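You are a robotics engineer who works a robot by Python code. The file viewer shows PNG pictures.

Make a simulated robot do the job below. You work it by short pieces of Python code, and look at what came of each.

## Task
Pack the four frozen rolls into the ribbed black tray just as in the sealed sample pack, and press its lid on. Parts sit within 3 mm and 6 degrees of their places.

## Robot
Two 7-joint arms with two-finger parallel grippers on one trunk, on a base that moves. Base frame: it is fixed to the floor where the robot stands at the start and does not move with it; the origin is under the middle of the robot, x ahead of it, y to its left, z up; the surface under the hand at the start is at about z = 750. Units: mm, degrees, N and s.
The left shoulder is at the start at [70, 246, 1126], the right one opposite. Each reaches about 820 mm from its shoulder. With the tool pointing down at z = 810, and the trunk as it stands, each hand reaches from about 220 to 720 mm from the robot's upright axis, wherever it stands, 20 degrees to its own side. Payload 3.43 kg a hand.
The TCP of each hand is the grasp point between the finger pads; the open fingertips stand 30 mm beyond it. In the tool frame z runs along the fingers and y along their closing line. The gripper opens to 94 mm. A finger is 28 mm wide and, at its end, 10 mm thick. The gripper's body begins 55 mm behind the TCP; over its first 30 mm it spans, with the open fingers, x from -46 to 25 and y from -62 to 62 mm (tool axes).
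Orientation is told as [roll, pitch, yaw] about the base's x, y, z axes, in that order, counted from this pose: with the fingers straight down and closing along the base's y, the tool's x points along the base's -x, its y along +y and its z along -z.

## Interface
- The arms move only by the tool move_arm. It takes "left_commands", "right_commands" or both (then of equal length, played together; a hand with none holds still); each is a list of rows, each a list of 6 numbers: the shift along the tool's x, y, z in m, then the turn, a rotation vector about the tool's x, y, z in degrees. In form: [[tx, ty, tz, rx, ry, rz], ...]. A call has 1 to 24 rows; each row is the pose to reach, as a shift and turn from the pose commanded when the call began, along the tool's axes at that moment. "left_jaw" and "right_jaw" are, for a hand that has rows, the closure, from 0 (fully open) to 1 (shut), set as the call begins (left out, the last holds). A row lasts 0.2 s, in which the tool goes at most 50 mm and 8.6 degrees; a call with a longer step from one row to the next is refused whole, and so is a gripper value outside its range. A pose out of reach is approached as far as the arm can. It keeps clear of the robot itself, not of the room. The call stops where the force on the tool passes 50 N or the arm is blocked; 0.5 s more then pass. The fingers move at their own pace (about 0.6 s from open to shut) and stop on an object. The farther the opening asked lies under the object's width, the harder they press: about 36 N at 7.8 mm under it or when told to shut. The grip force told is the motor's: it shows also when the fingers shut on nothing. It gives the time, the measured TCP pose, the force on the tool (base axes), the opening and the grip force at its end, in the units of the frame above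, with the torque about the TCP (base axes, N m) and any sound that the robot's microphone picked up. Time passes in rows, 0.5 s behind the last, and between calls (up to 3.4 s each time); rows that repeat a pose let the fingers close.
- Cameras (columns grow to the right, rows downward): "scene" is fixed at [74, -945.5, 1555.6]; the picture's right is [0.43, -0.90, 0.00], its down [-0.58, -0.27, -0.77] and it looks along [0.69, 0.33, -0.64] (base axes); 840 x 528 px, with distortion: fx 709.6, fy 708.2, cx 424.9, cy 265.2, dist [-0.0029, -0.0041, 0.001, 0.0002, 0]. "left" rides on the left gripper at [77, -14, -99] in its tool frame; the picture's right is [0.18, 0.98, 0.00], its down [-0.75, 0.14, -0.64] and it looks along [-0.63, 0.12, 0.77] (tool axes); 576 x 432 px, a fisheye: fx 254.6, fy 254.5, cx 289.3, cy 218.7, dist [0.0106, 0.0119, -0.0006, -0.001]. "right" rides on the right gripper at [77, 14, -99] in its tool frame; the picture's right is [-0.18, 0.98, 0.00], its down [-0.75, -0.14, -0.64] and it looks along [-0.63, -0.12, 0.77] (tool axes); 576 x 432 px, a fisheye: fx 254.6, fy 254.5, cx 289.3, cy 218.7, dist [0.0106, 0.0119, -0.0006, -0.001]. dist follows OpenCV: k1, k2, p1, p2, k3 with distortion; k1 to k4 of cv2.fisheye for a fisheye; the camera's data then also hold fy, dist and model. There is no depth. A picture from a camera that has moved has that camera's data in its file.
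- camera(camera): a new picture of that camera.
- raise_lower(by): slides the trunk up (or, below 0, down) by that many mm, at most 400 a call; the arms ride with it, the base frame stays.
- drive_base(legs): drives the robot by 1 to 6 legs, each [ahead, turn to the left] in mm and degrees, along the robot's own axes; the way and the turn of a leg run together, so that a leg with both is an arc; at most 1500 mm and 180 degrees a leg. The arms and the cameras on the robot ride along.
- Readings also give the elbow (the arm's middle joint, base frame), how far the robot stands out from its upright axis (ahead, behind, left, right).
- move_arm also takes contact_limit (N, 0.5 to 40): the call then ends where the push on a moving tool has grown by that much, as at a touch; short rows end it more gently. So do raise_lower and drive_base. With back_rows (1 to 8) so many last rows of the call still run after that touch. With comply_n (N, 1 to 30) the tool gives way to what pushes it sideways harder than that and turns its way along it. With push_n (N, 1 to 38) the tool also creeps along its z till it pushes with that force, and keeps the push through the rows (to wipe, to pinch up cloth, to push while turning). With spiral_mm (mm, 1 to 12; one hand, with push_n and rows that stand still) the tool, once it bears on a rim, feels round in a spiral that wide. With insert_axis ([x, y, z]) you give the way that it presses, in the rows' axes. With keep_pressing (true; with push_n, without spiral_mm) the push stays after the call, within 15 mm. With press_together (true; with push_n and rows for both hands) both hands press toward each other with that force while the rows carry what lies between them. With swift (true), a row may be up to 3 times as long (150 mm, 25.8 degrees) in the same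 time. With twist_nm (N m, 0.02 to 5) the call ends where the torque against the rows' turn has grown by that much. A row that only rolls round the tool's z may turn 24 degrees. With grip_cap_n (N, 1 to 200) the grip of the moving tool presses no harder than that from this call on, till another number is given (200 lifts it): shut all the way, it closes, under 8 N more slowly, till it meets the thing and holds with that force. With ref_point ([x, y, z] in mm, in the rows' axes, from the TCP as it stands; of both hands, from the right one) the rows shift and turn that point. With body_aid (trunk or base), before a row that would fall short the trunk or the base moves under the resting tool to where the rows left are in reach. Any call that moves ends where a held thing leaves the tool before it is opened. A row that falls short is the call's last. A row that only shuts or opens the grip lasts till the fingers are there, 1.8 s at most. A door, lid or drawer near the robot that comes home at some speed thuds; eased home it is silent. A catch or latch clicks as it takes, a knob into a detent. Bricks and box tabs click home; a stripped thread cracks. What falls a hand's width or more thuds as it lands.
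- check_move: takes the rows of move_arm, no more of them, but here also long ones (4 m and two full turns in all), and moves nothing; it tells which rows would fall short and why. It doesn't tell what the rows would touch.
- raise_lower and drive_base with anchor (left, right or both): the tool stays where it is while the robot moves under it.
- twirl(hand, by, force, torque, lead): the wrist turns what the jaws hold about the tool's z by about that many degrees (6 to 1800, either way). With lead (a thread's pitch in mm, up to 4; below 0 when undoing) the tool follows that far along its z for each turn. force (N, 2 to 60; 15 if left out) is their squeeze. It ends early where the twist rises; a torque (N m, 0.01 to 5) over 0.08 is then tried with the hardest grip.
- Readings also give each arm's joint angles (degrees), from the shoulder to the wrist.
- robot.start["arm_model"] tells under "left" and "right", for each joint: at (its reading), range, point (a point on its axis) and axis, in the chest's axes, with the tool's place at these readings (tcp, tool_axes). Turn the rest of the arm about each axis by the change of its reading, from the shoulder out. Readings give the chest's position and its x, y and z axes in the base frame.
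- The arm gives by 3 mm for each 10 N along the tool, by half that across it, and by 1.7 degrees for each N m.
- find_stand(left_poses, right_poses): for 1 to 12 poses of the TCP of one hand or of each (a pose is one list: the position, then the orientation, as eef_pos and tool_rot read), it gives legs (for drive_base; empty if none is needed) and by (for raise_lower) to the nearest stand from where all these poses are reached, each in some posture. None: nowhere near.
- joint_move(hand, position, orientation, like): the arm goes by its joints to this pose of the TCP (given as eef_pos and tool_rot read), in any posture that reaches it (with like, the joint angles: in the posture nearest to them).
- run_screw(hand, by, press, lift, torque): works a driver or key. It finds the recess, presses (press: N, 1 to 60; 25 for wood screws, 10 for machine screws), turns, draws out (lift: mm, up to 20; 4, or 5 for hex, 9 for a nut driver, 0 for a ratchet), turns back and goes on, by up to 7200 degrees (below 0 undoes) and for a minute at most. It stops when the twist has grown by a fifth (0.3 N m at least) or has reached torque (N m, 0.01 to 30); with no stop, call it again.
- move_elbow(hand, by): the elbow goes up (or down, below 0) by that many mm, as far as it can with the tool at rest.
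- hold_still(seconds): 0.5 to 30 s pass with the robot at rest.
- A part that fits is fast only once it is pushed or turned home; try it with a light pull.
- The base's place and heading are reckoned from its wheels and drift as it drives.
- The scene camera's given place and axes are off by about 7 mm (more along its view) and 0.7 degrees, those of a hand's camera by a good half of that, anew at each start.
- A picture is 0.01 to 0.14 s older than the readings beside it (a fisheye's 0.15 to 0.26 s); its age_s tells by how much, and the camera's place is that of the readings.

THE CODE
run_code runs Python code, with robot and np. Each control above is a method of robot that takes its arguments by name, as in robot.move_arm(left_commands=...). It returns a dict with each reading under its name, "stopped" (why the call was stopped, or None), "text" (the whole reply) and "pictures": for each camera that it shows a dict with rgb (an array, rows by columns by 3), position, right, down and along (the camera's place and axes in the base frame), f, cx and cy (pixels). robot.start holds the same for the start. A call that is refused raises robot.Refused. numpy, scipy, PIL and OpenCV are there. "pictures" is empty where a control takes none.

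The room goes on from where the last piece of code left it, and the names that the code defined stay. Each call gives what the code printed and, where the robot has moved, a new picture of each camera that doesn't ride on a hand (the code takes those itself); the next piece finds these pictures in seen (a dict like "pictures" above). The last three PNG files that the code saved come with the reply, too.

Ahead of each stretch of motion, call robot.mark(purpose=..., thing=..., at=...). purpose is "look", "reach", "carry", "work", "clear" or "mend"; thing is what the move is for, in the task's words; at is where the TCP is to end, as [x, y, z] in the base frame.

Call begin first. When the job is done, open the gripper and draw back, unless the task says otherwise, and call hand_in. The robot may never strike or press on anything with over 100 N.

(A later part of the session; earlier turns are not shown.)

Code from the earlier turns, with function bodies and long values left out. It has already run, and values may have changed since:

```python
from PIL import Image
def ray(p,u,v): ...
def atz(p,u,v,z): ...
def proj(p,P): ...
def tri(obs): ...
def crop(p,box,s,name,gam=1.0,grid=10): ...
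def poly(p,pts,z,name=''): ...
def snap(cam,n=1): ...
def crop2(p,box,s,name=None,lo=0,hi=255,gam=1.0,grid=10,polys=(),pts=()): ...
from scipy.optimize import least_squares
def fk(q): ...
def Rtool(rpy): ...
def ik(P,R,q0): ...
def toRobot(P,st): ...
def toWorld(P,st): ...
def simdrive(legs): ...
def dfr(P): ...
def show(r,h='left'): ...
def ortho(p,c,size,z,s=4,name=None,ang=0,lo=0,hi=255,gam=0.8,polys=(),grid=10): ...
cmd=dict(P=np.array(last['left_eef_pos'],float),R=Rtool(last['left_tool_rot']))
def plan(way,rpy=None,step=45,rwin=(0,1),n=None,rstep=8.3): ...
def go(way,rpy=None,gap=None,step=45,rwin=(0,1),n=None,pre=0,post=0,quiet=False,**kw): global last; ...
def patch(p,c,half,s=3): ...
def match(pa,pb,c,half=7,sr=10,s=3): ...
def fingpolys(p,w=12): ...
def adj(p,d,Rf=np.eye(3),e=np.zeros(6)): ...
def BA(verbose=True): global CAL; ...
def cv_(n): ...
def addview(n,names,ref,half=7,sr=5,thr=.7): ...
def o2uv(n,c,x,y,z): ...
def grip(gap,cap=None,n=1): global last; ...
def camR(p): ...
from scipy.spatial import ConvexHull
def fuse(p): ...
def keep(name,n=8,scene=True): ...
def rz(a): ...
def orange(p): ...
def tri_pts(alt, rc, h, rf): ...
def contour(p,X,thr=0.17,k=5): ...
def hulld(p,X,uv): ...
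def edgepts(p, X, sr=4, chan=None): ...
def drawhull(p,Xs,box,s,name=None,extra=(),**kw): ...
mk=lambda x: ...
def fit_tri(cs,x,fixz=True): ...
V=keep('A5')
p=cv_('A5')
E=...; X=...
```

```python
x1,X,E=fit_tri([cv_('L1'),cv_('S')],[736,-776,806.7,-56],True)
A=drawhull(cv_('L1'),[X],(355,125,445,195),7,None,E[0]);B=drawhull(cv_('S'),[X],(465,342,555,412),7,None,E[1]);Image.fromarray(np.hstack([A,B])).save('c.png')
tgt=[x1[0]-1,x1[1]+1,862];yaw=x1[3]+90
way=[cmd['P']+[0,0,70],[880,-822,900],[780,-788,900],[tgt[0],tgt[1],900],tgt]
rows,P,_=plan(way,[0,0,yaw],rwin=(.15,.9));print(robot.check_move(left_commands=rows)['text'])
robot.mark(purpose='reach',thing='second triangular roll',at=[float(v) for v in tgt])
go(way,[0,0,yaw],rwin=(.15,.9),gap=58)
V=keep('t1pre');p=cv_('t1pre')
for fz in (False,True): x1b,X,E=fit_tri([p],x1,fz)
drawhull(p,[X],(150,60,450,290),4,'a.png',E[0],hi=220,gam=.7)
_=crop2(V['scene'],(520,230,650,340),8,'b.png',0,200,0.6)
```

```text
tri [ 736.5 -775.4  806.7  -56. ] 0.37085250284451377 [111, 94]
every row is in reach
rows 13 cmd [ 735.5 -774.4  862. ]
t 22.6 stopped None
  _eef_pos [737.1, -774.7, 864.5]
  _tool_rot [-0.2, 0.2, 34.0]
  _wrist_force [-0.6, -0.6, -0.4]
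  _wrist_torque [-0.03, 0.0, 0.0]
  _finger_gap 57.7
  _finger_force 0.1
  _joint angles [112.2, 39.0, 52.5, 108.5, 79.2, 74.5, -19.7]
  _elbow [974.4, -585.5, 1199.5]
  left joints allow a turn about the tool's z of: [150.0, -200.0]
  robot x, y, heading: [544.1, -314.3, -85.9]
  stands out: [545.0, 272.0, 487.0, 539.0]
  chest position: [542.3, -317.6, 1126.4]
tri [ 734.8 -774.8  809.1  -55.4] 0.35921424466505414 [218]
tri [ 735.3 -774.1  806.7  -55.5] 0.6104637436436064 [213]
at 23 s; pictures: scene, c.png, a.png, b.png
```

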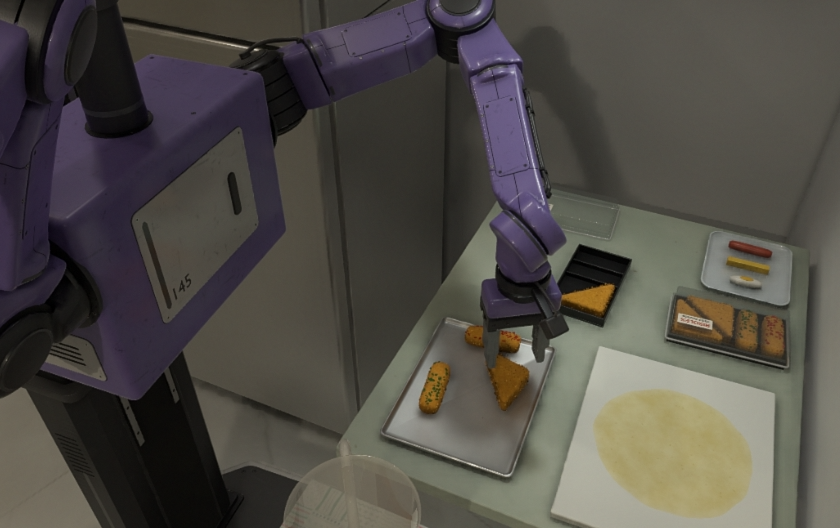

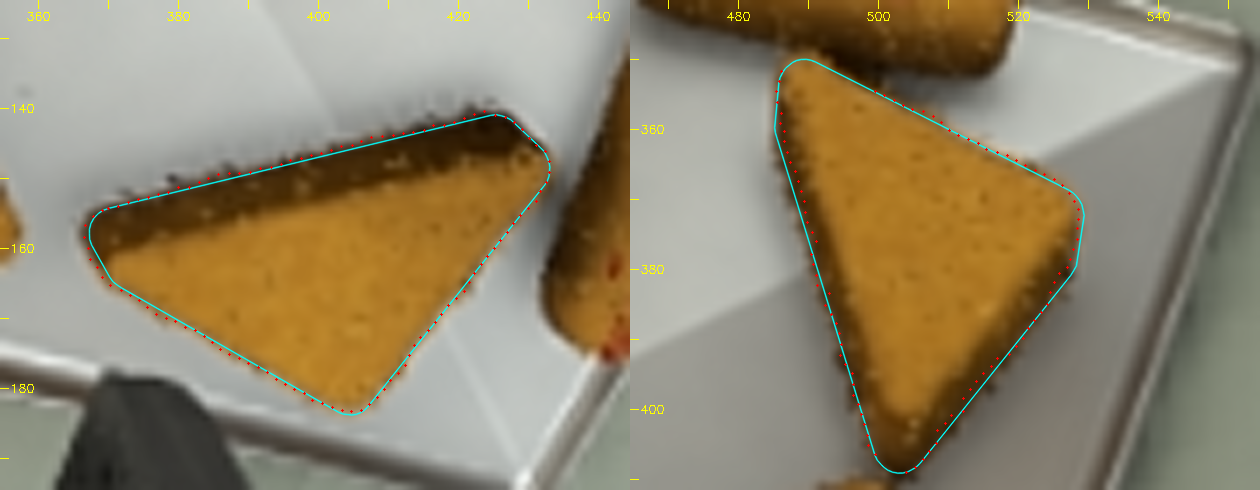

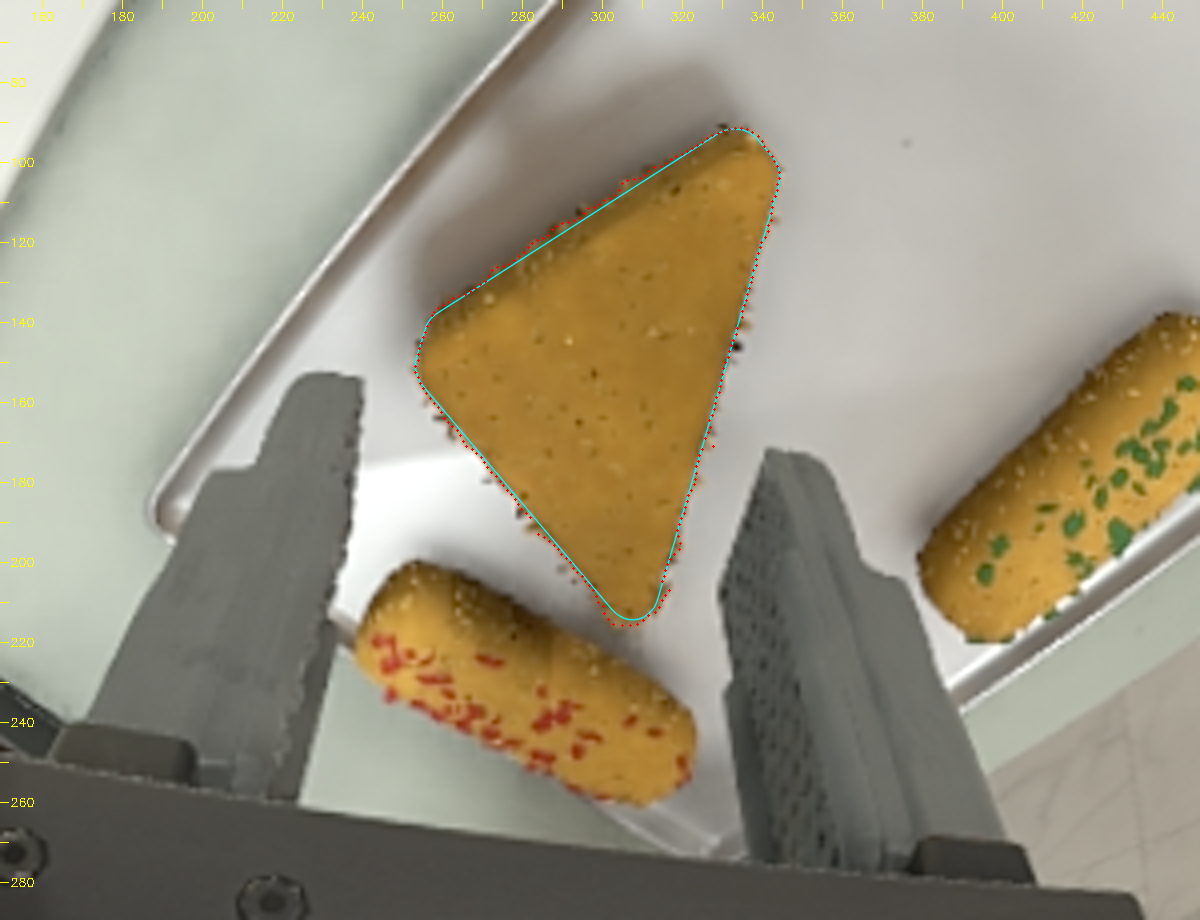

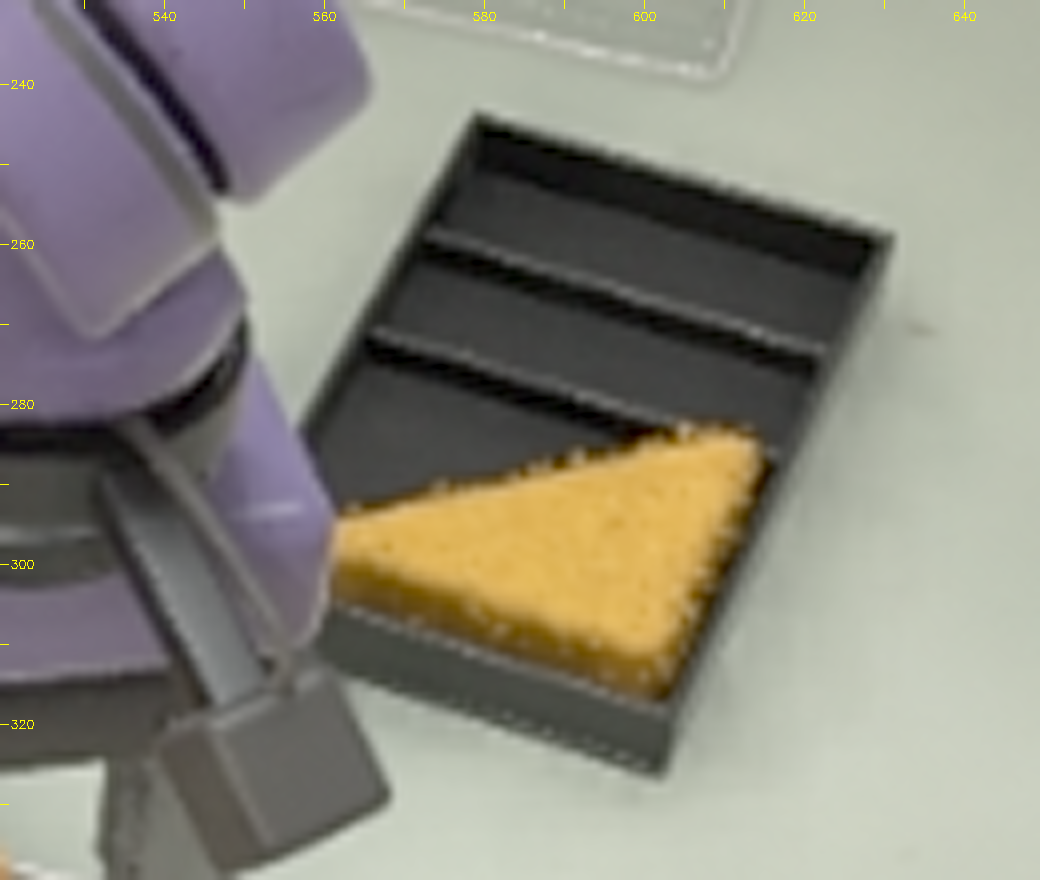

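```python
off=p['P']-cmd['P'];print(off)
tgt=np.array([735.3,-774.3,826.3])
robot.mark(purpose='reach',thing='second triangular roll',at=tgt.tolist())
go([tgt-off+[0,0,18],tgt-off],[0,0,34.5],gap=70,step=16)
V=keep('t1open');p=cv_('t1open')
x1b,X,E=fit_tri([p],x1b,False);print(x1b[:3]-p['P'])
grip(0,15)
V=keep('t1shut');p=cv_('t1shut')
x1c,X,E=fit_tri([p],x1b,False);print(x1c[:3]-p['P'])
drawhull(p,[X],(150,60,450,290),4,'a.png',E[0],hi=220,gam=.7)
_=crop2(V['scene'],(460,320,570,420),9,'b.png',0,200,0.8)
```

```text
[ 2.1 -0.2  2.1]
rows 4 cmd [ 733.2 -774.1  824.2]
t 23.9 stopped None
  _eef_pos [734.9, -775.2, 827.0]
  _tool_rot [0.0, 0.0, 34.4]
  _wrist_force [0.0, -0.8, -0.7]
  _wrist_torque [0.05, -0.03, 0.01]
  _finger_gap 70.4
  _finger_force 0.0
  _joint angles [107.3, 37.1, 51.5, 106.2, 77.1, 70.3, -16.5]
  _elbow [965.8, -598.5, 1179.1]
  left joints allow a turn about the tool's z of: [150.0, -190.0]
  robot x, y, heading: [544.1, -314.3, -85.9]
  stands out: [546.0, 272.0, 480.0, 539.0]
  chest position: [542.4, -317.7, 1126.4]
tri [ 735.3 -775.9  808.9  -55.6] 0.37143023677833753 [213]
[ -0.1  -0.1 -18.3]
t 25.3 stopped None
  _eef_pos [734.9, -774.5, 827.3]
  _tool_rot [-0.1, 0.0, 34.4]
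  _wrist_force [-0.5, -0.2, 1.4]
  _wrist_torque [-0.04, -0.01, 0.0]
  _finger_gap 52.1
  _finger_force 13.9
  _joint angles [107.3, 37.1, 51.6, 106.2, 77.1, 70.3, -16.6]
  _elbow [966.5, -594.0, 1182.8]
  left joints allow a turn about the tool's z of: [150.0, -190.0]
  robot x, y, heading: [544.1, -314.3, -85.9]
  stands out: [546.0, 272.0, 480.0, 539.0]
  chest position: [542.4, -317.6, 1126.4]
tri [ 735.9 -775.6  809.8  -55.6] 0.36497749191248374 [208]
[  0.5  -0.5 -17.2]
at 25 s; pictures: scene, a.png, b.png
```

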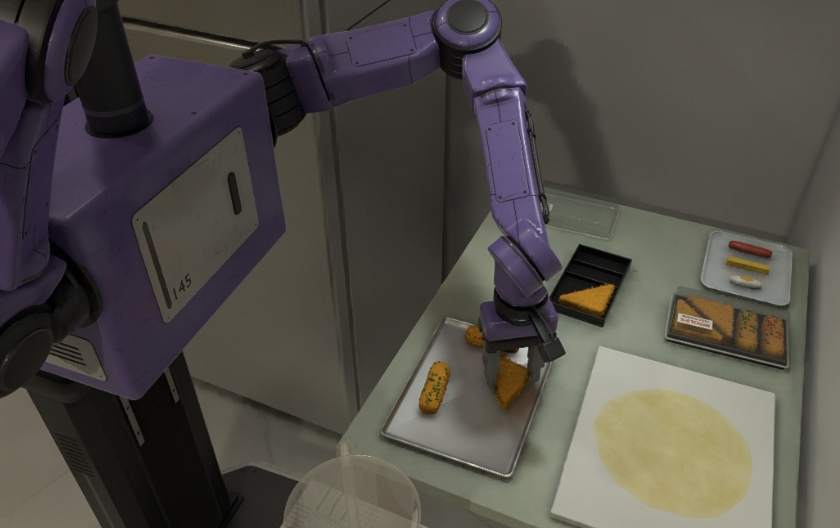

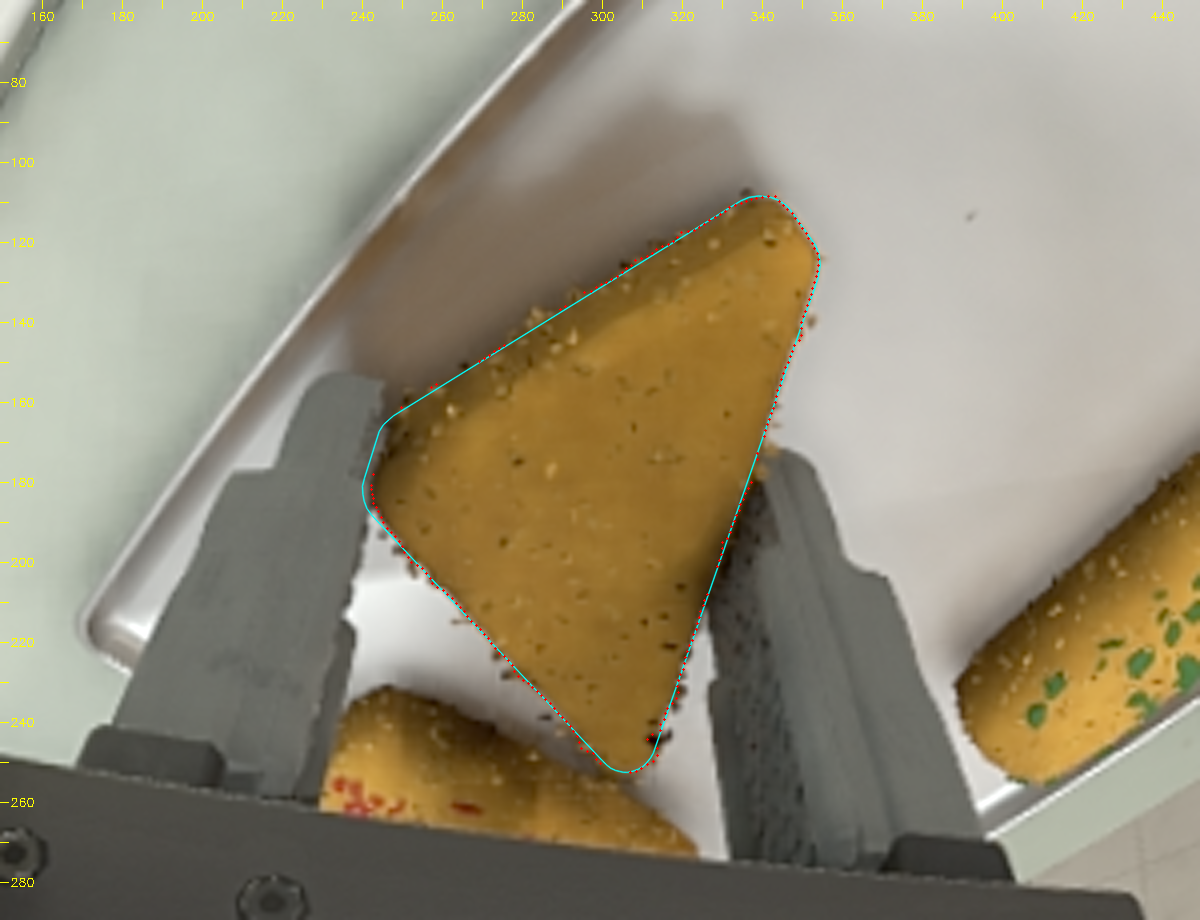

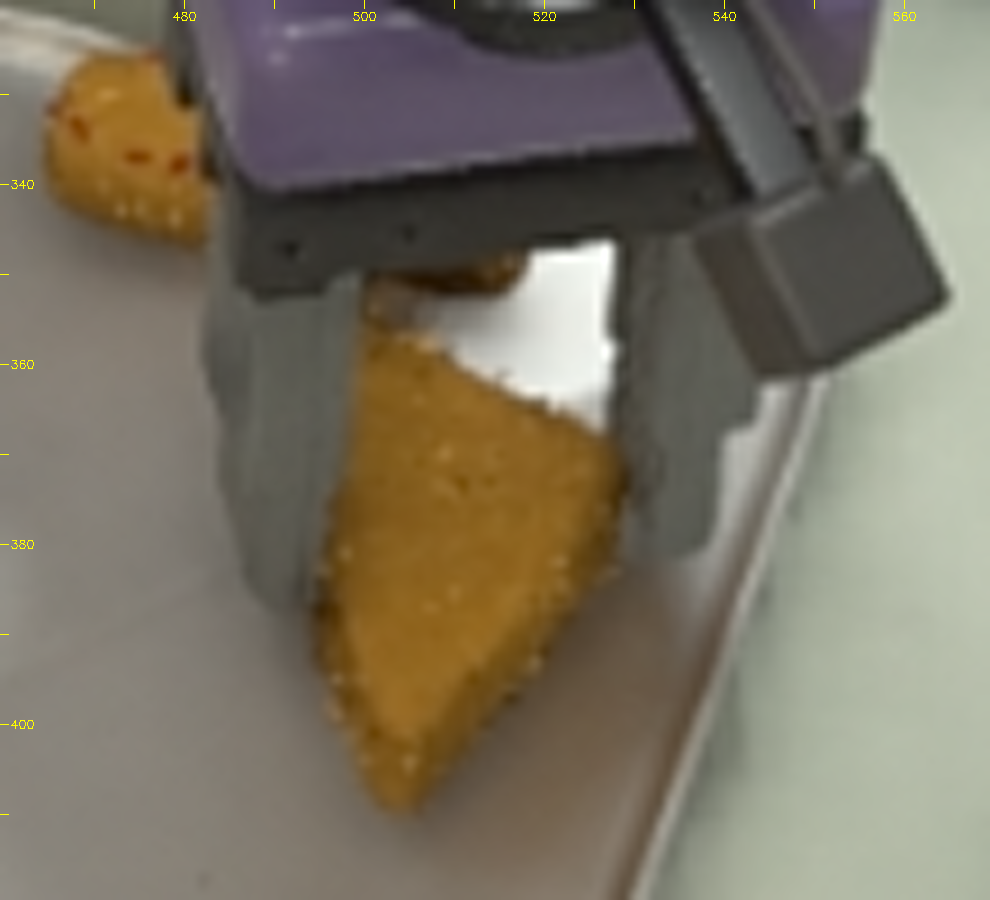

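```python
tgt=np.array([978.5,-800.7,856]);yaw=132.8
c=tgt-[1.5,-0.5,2.5]
way=[cmd['P']+[0,0,65],[800,-780,893],[920,-795,893],[c[0],c[1],893],c]
rows,P,_=plan(way,[0,0,yaw],rwin=(.14,.92));print(robot.check_move(left_commands=rows)['text']);print(P[:5])
robot.mark(purpose='carry',thing='second triangular roll',at=[978.5,-800.7,838])
go(way,[0,0,yaw],rwin=(.14,.92))
V=keep('B1');p=cv_('B1')
xb,X,E=fit_tri([p],[*(p['P']+[0,0,-17.5]),43],False);print(xb[:3]-p['P'],p['P'])
drawhull(p,[X],(0,0,576,432),2,'a.png',E[0],hi=220,gam=.6,grid=20)
Image.fromarray(np.vstack([ortho(p,(998.5,-822),(200,115),z,5,ang=-2.7,hi=160,gam=.55) for z in (795,806)])).save('b.png')
_=crop2(V['scene'],(520,230,650,340),8,'c.png',0,200,0.6)
```

```text
every row is in reach
[[ 733.2 -774.1  833.3]
 [ 733.4 -774.1  851.6]
 [ 736.9 -774.4  874. ]
 [ 753.3 -775.9  888.7]
 [ 775.7 -777.9  891.6]]
rows 16 cmd [ 977.  -800.2  853.5]
t 29.0 stopped None
  _eef_pos [978.7, -800.0, 856.1]
  _tool_rot [0.0, -0.2, 132.6]
  _wrist_force [0.6, 0.3, -0.4]
  _wrist_torque [-0.01, -0.02, -0.01]
  _finger_gap 52.0
  _finger_force 13.8
  _joint angles [114.6, 62.7, 45.2, 92.2, 78.5, 79.6, 38.6]
  _elbow [1050.5, -498.4, 1171.1]
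  left joints allow a turn about the tool's z of: [210.0, -130.0]
  robot x, y, heading: [544.1, -314.3, -85.9]
  stands out: [590.0, 272.0, 567.0, 539.0]
  chest position: [542.6, -317.7, 1126.4]
tri [ 980.  -800.6  839.4   42.6] 0.3611326862742885 [189]
[  0.7   0.2 -16.5] [ 979.3 -800.7  855.9]
at 29 s; pictures: scene, a.png, b.png, c.png
```

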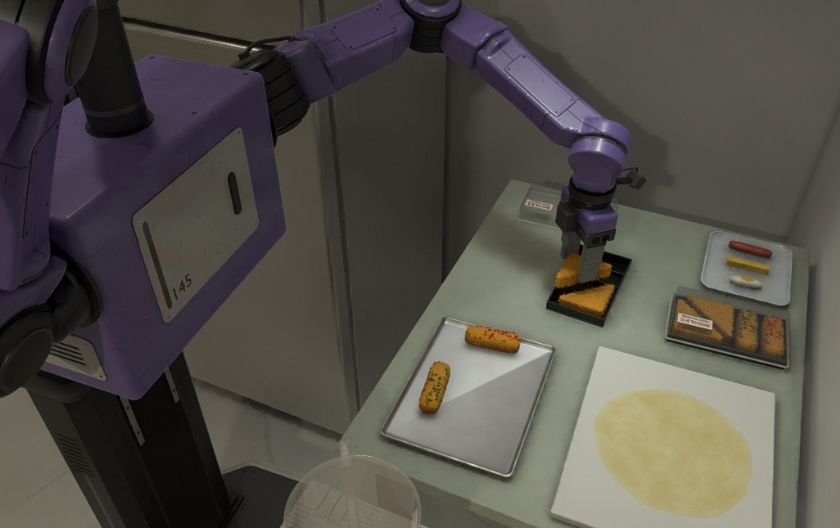

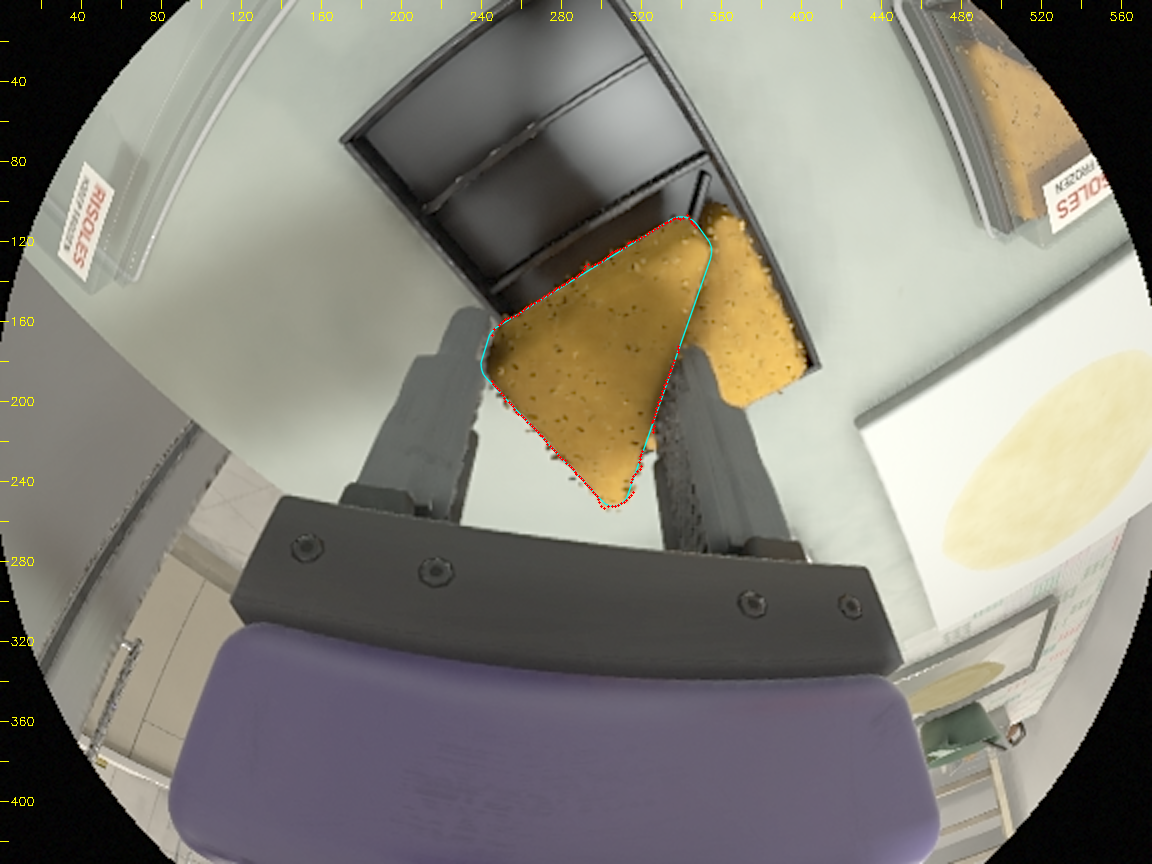

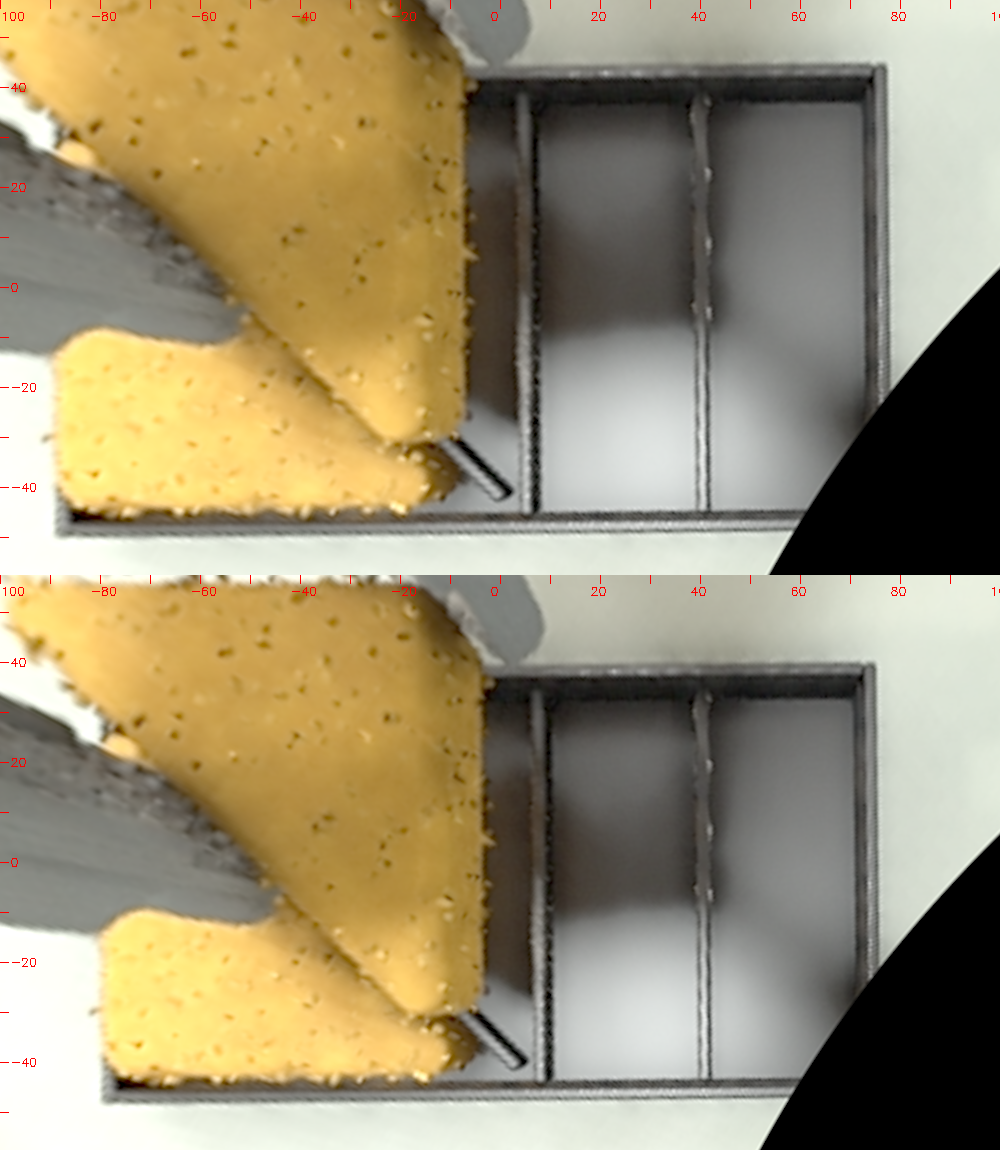

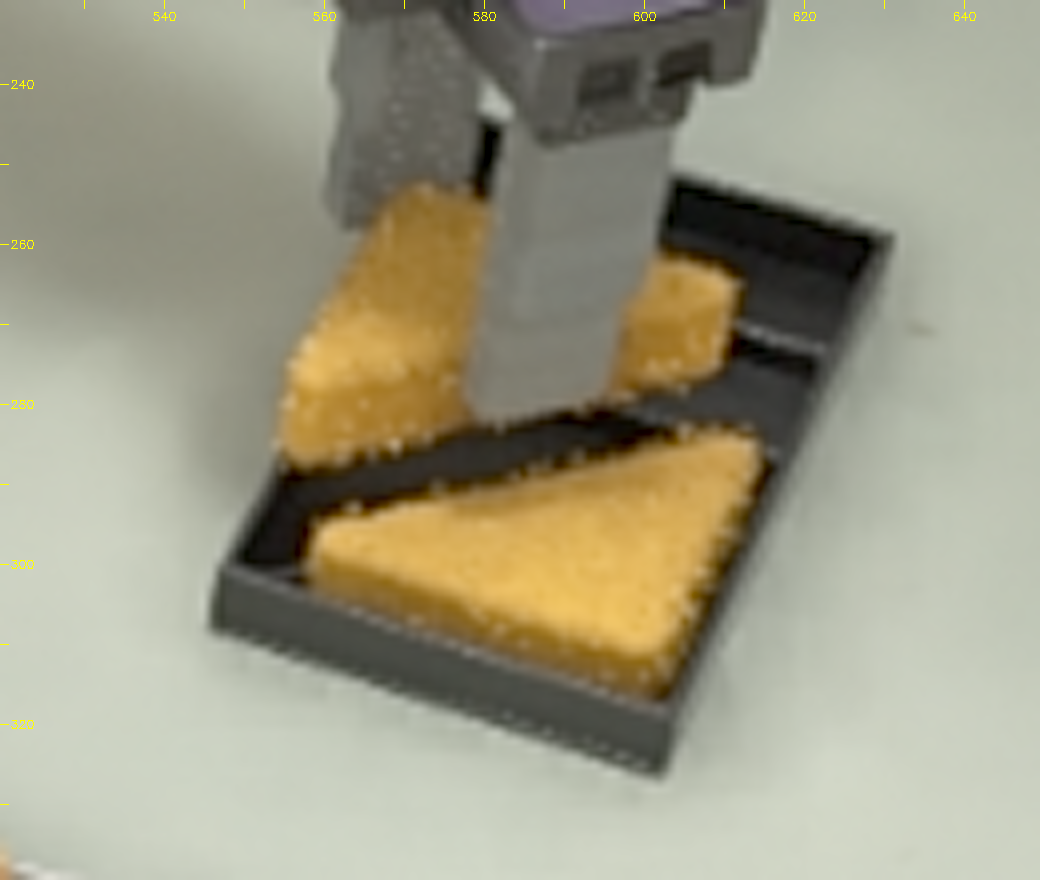

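```python
def sview(v):
    q=dict(cv_('S'));q['f32']=v['f32'];q['rgb']=v['rgb'];return q
def rect(c,ang,L,W,z): return np.array([[L/2,W/2,0],[-L/2,W/2,0],[-L/2,-W/2,0],[L/2,-W/2,0]])@rz(ang).T+[c[0],c[1],z]
Sc=cv_('S')
print(atz(Sc,665.3,339.7,777),atz(Sc,783.5,369.2,777),atz(Sc,674,294.2,795),atz(Sc,785.5,319.5,795))
A=ortho(Sc,(981,-1042),(200,130),803,5,ang=-85.5,hi=160,gam=.7)
B=ortho(sview(V['scene']),(995,-824),(200,130),803,5,ang=-2.5,hi=200,gam=.7)
Image.fromarray(np.vstack([A,B])).save('a.png')
_=crop2(V,(435,0,576,135),8,'b.png',20,220)
_=crop2(V,(0,0,160,160),7,'c.png',80,220)
```

```text
[ 925.  -963.6  777. ] [  938.2 -1134.3   777. ] [1016.6 -957.3  795. ] [ 1031.1 -1126.2   795. ]
at 29 s; pictures: a.png, b.png, c.png
```

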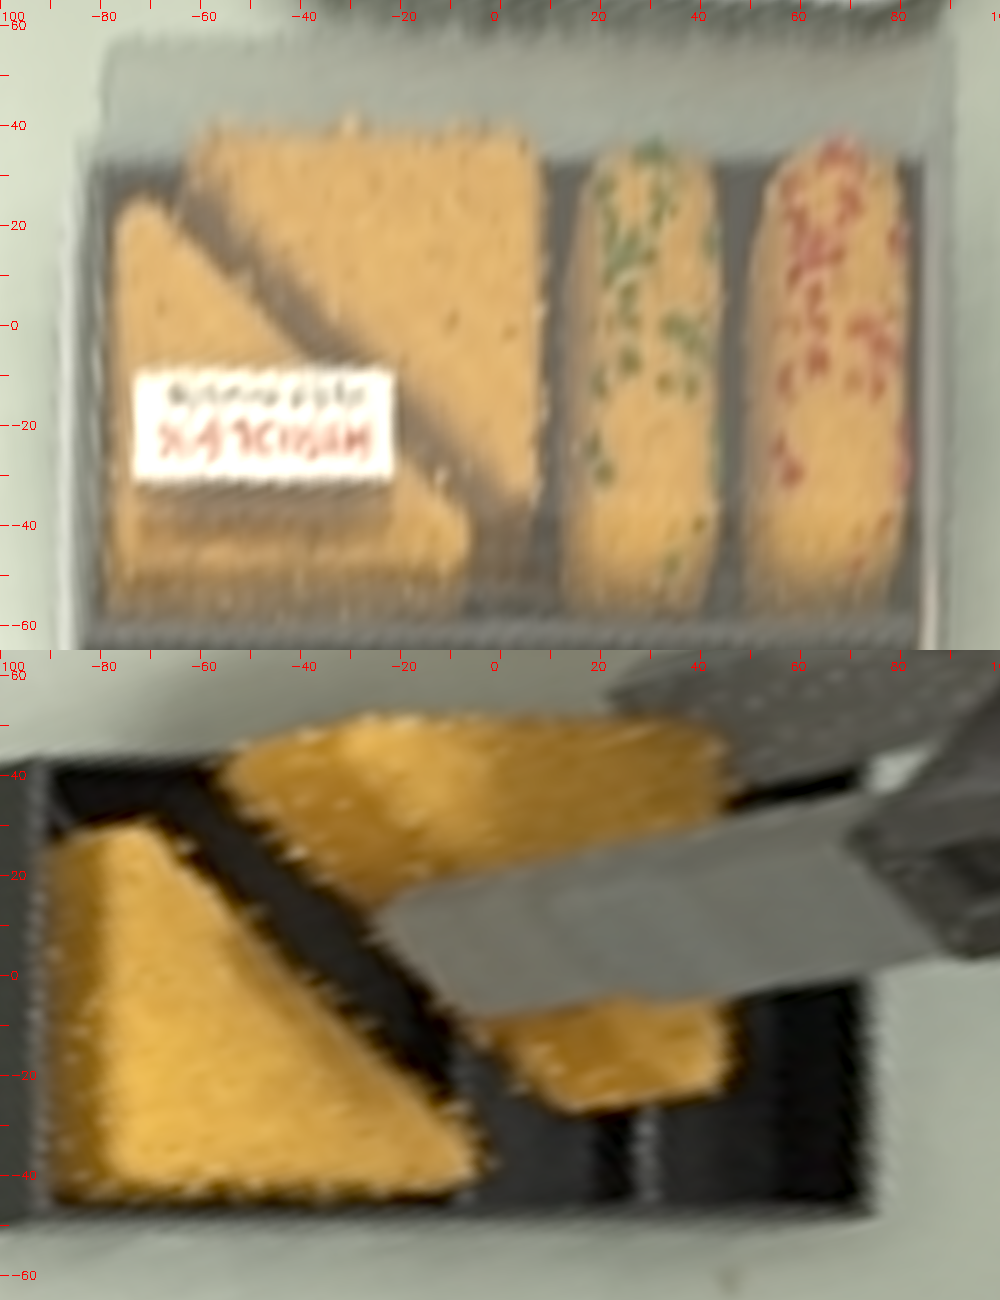

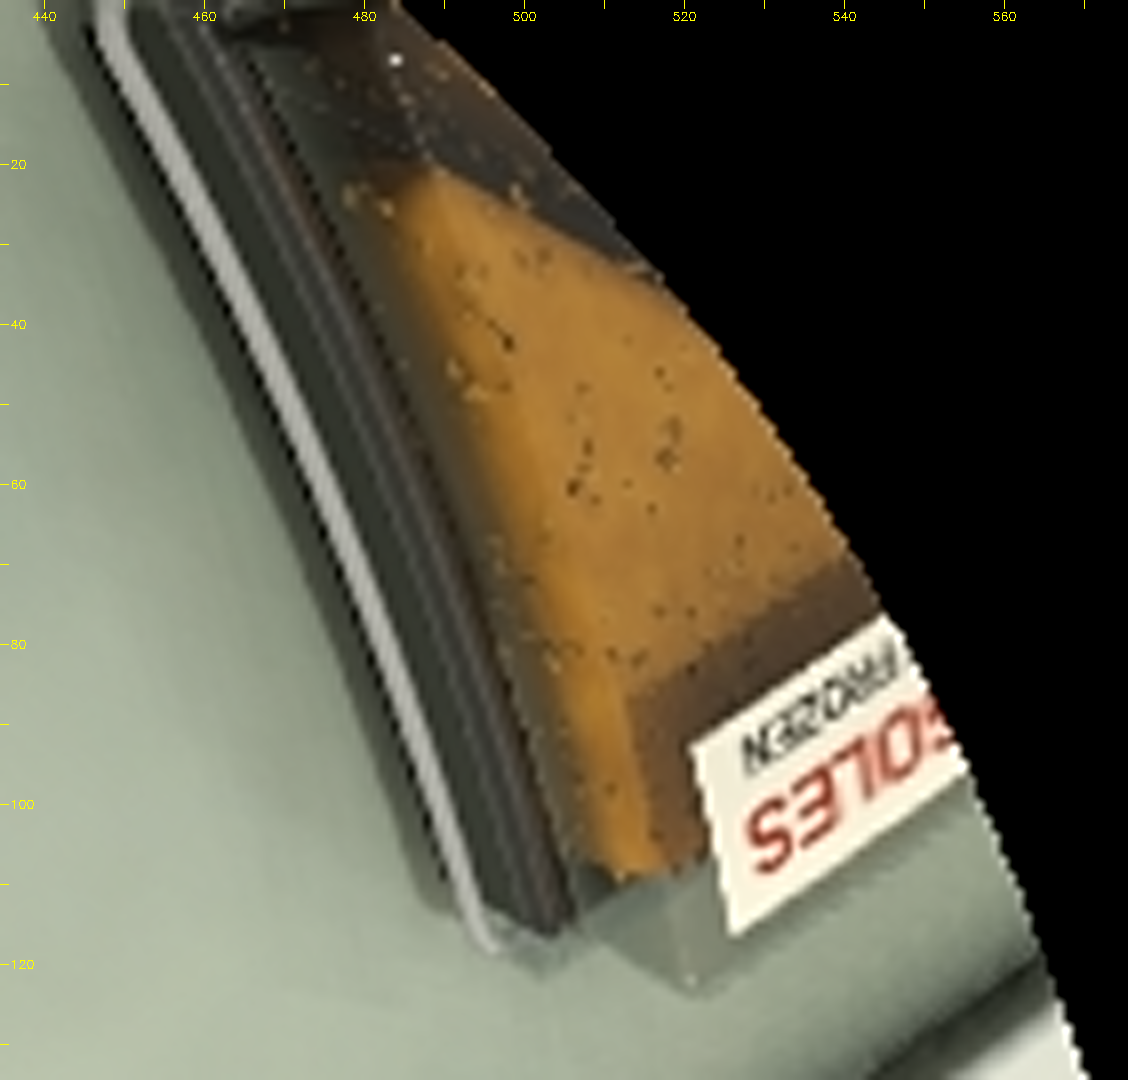

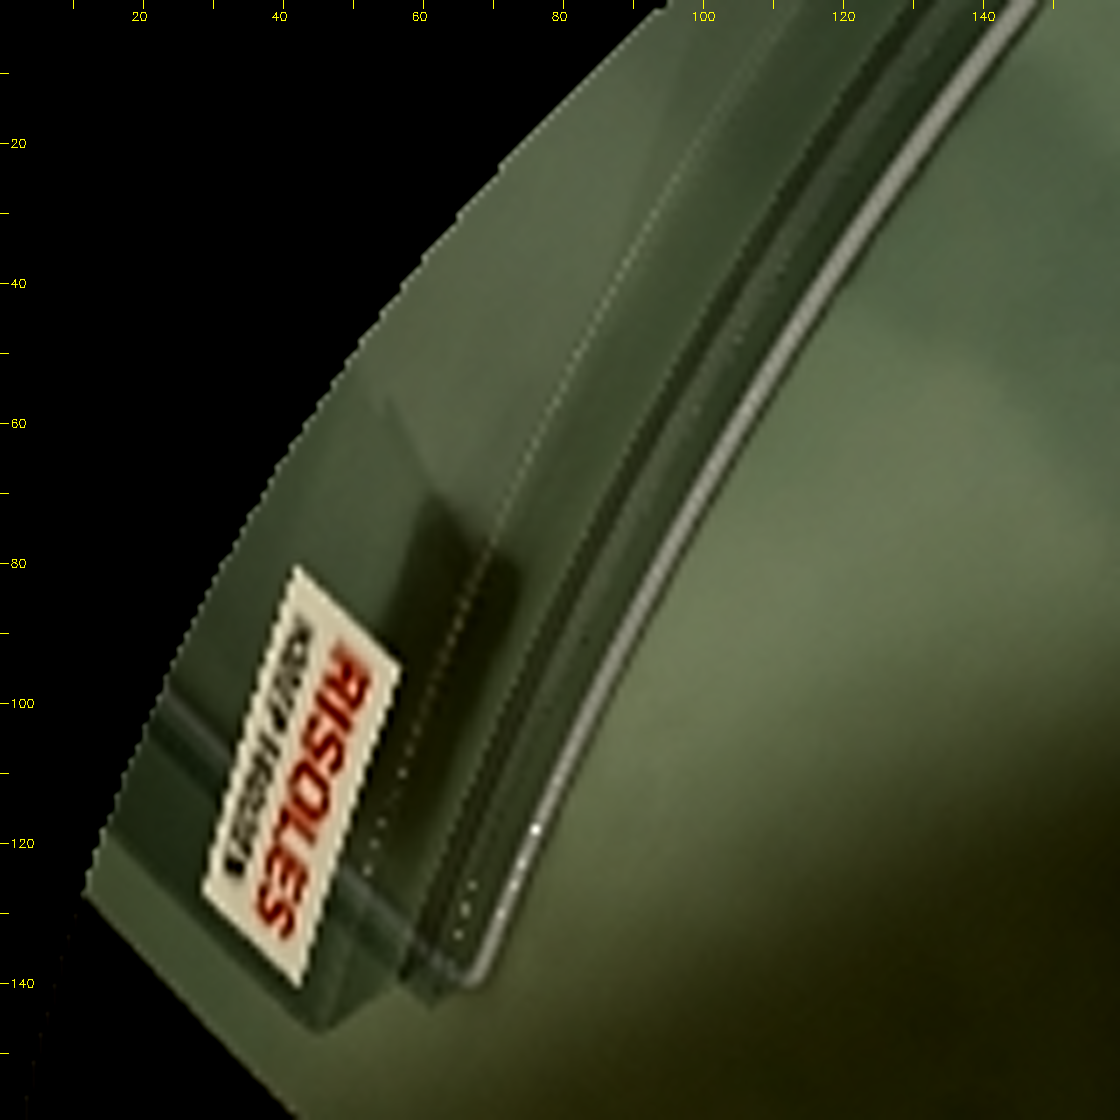

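```python
d=np.array([-1.5,-0.9,0])
go([cmd['P']+d+[0,0,-9],cmd['P']+d+[0,0,-18.5]],step=6,contact_limit=3)
V=keep('B2');p=cv_('B2')
xb,X,E=fit_tri([p],[*(p['P']+[0,0,-17.5]),43],False);print(xb[:3]-p['P'],p['P'])
def tf(P): return rz(-2.7).T@(np.array(P)-[998.5,-822,0])
print(tf(xb[:3]))
Image.fromarray(np.vstack([ortho(p,(998.5,-822),(200,115),z,5,ang=-2.7,hi=160,gam=.55,polys=[X[ConvexHull(X[:,:2]).vertices]]) for z in (795,785)])).save('b.png')
_=crop2(V['scene'],(520,230,650,340),8,'c.png',0,200,0.6)
```

```text
rows 5 cmd [ 975.5 -801.1  835. ]
t 30.4 stopped None
  _eef_pos [977.2, -801.2, 837.2]
  _tool_rot [0.0, -0.1, 132.6]
  _wrist_force [-0.1, 1.0, 0.6]
  _wrist_torque [-0.03, 0.01, 0.0]
  _finger_gap 52.0
  _finger_force 13.5
  _joint angles [111.7, 61.6, 45.5, 91.1, 79.2, 76.7, 39.8]
  _elbow [1046.5, -504.4, 1166.8]
  left joints allow a turn about the tool's z of: [210.0, -130.0]
  robot x, y, heading: [544.1, -314.3, -85.9]
  stands out: [591.0, 272.0, 564.0, 539.0]
  chest position: [542.6, -317.6, 1126.4]
tri [ 978.5 -801.7  821.    42.5] 0.3225967130655931 [191]
[  0.7   0.2 -16.6] [ 977.8 -801.9  837.6]
[-21.   19.4 821. ]
at 30 s; pictures: scene, b.png, c.png
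```

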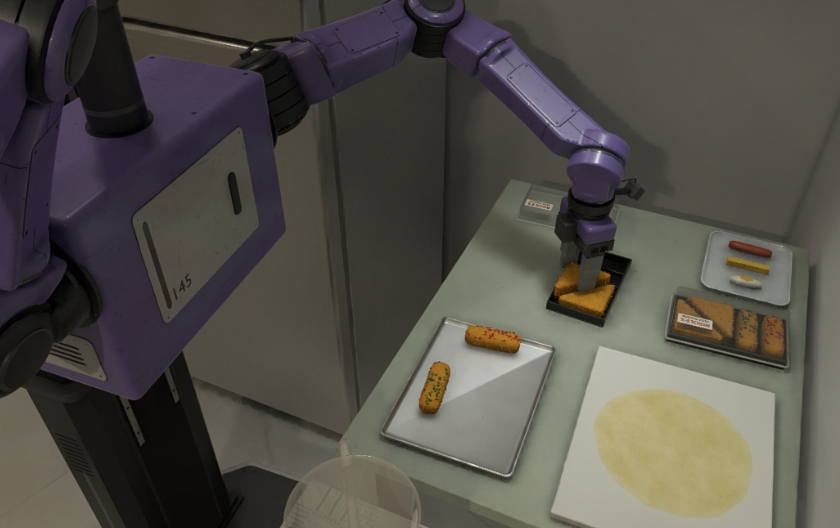

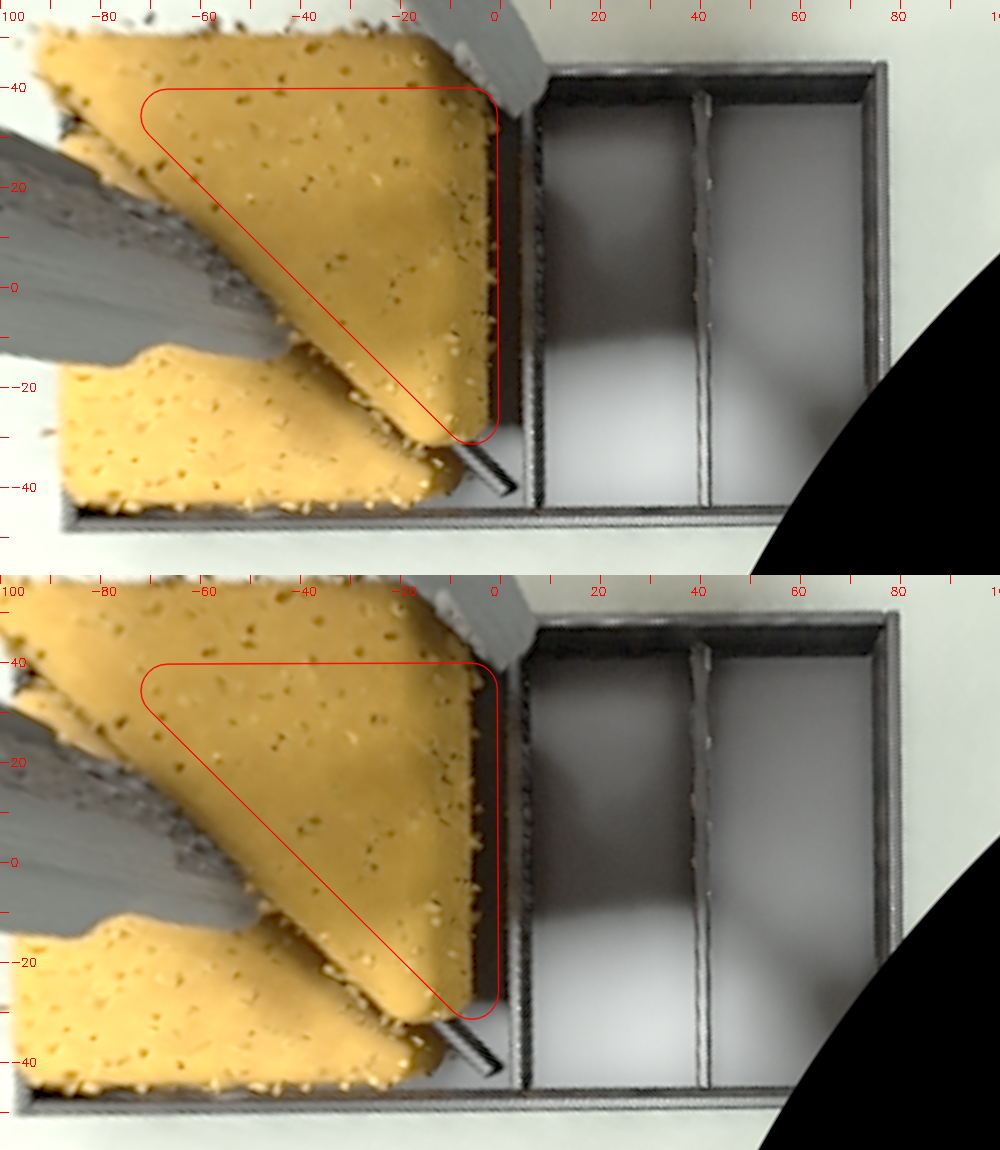

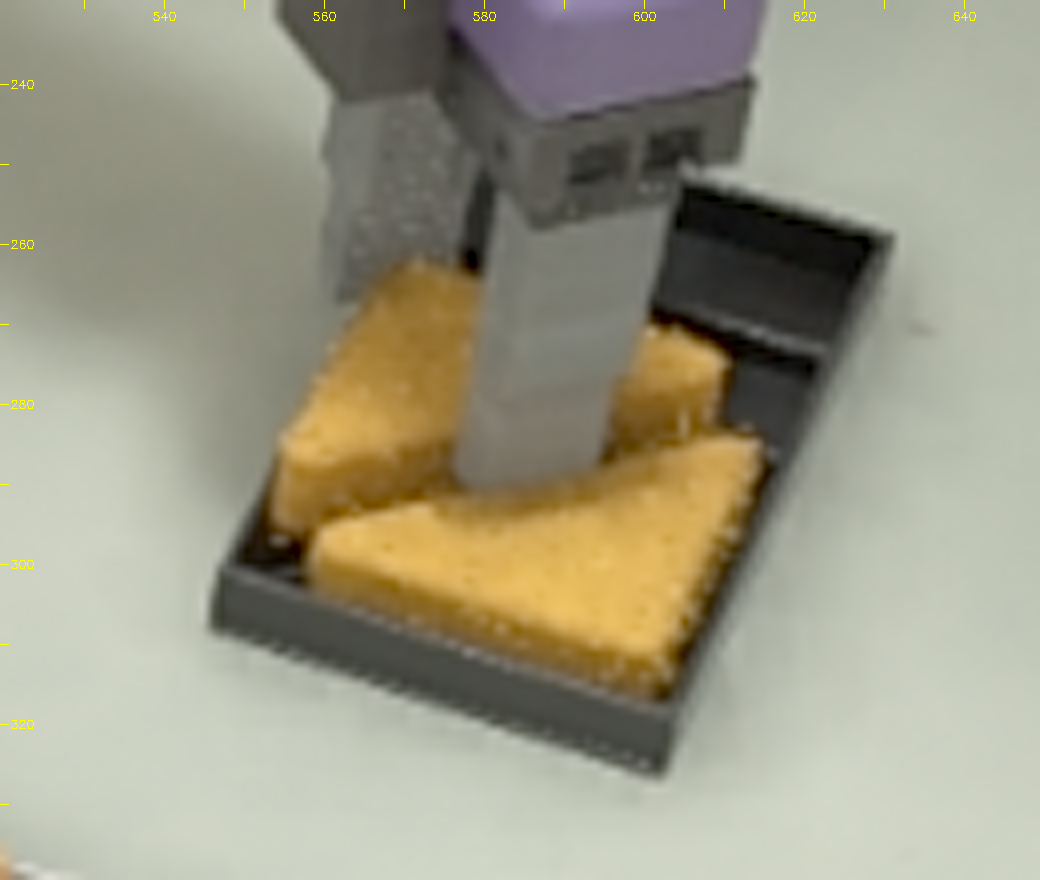

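```python
robot.mark(purpose='clear',thing='second triangular roll',at=[977.5,-801.5,837])
grip(57)
V=keep('B3');p=cv_('B3')
Image.fromarray(np.vstack([ortho(p,(998.5,-822),(200,115),z,5,ang=-2.7,hi=160,gam=.55,polys=[X[ConvexHull(X[:,:2]).vertices]]) for z in (795,804)])).save('b.png')
_=crop2(V['scene'],(520,230,650,340),8,'c.png',0,200,0.6)
def roll_pts(L,W,H,rf):
    # axis along x, origin at the centre; oval section, rounded ends
    o=[]
    for s in (-1,1):
        for b in np.radians(np.linspace(0,90,7)):
            k=1-rf*(1-np.cos(b))/(W/2)
            for a in np.radians(np.arange(0,360,10)): o.append([s*(L/2-rf+rf*np.sin(b)),k*W/2*np.cos(a),k*H/2*np.sin(a)])
    return np.array(o)
for nm,x in (('red',[793,-724,794,97,84,30,28,10]),('green',[675,-683,794,11,84,30,28,10])):
    cs=[cv_(n) for n in (('L1','t1pre','S') if nm=='red' else ('L1','t2pre','t1pre','S'))]
    x=np.array(x,float);mk=lambda x: roll_pts(*x[4:8])@rz(x[3]).T+x[:3]
    for it in range(4):
        E=[edgepts(c,mk(x),5) for c in cs]
        s=least_squares(lambda x:np.concatenate([hulld(c,mk(x),e) for c,e in zip(cs,E)]),x,loss='cauchy',f_scale=.7,diff_step=1e-5);x=s.x
    print(nm,x,np.median(abs(s.fun)));globals()['x'+nm]=x
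bx=[(345,50,445,130),(355,95,455,185),(375,130,475,225),(385,345,485,425)]
ims=[drawhull(c,[mk(x)],(b[0],b[1],b[0]+100,b[1]+95),6,None,e) for c,b,e in zip(cs,bx,E)]
Image.fromarray(np.vstack([np.hstack(ims[:2]),np.hstack(ims[2:])])).save('a.png')
```

```text
t 31.3 stopped None
  _eef_pos [976.0, -800.8, 837.3]
  _tool_rot [0.3, -0.1, 132.7]
  _wrist_force [-0.1, 0.5, 3.2]
  _wrist_torque [-0.03, 0.05, -0.02]
  _finger_gap 59.2
  _finger_force 0.0
  _joint angles [111.7, 61.9, 45.5, 91.5, 79.1, 76.3, 40.2]
  _elbow [1049.5, -502.9, 1160.3]
  left joints allow a turn about the tool's z of: [210.0, -130.0]
  robot x, y, heading: [544.1, -314.3, -85.9]
  stands out: [589.0, 272.0, 565.0, 539.0]
  chest position: [542.3, -317.3, 1126.4]
red [ 795.3 -724.5  795.8   99.4   83.1   31.7   28.7   12. ] 0.37282044736440056
green [ 672.5 -684.   795.3    9.5   87.    30.2   30.4   15.2] 0.37904903514194643
at 31 s; pictures: scene, b.png, c.png, a.png
```

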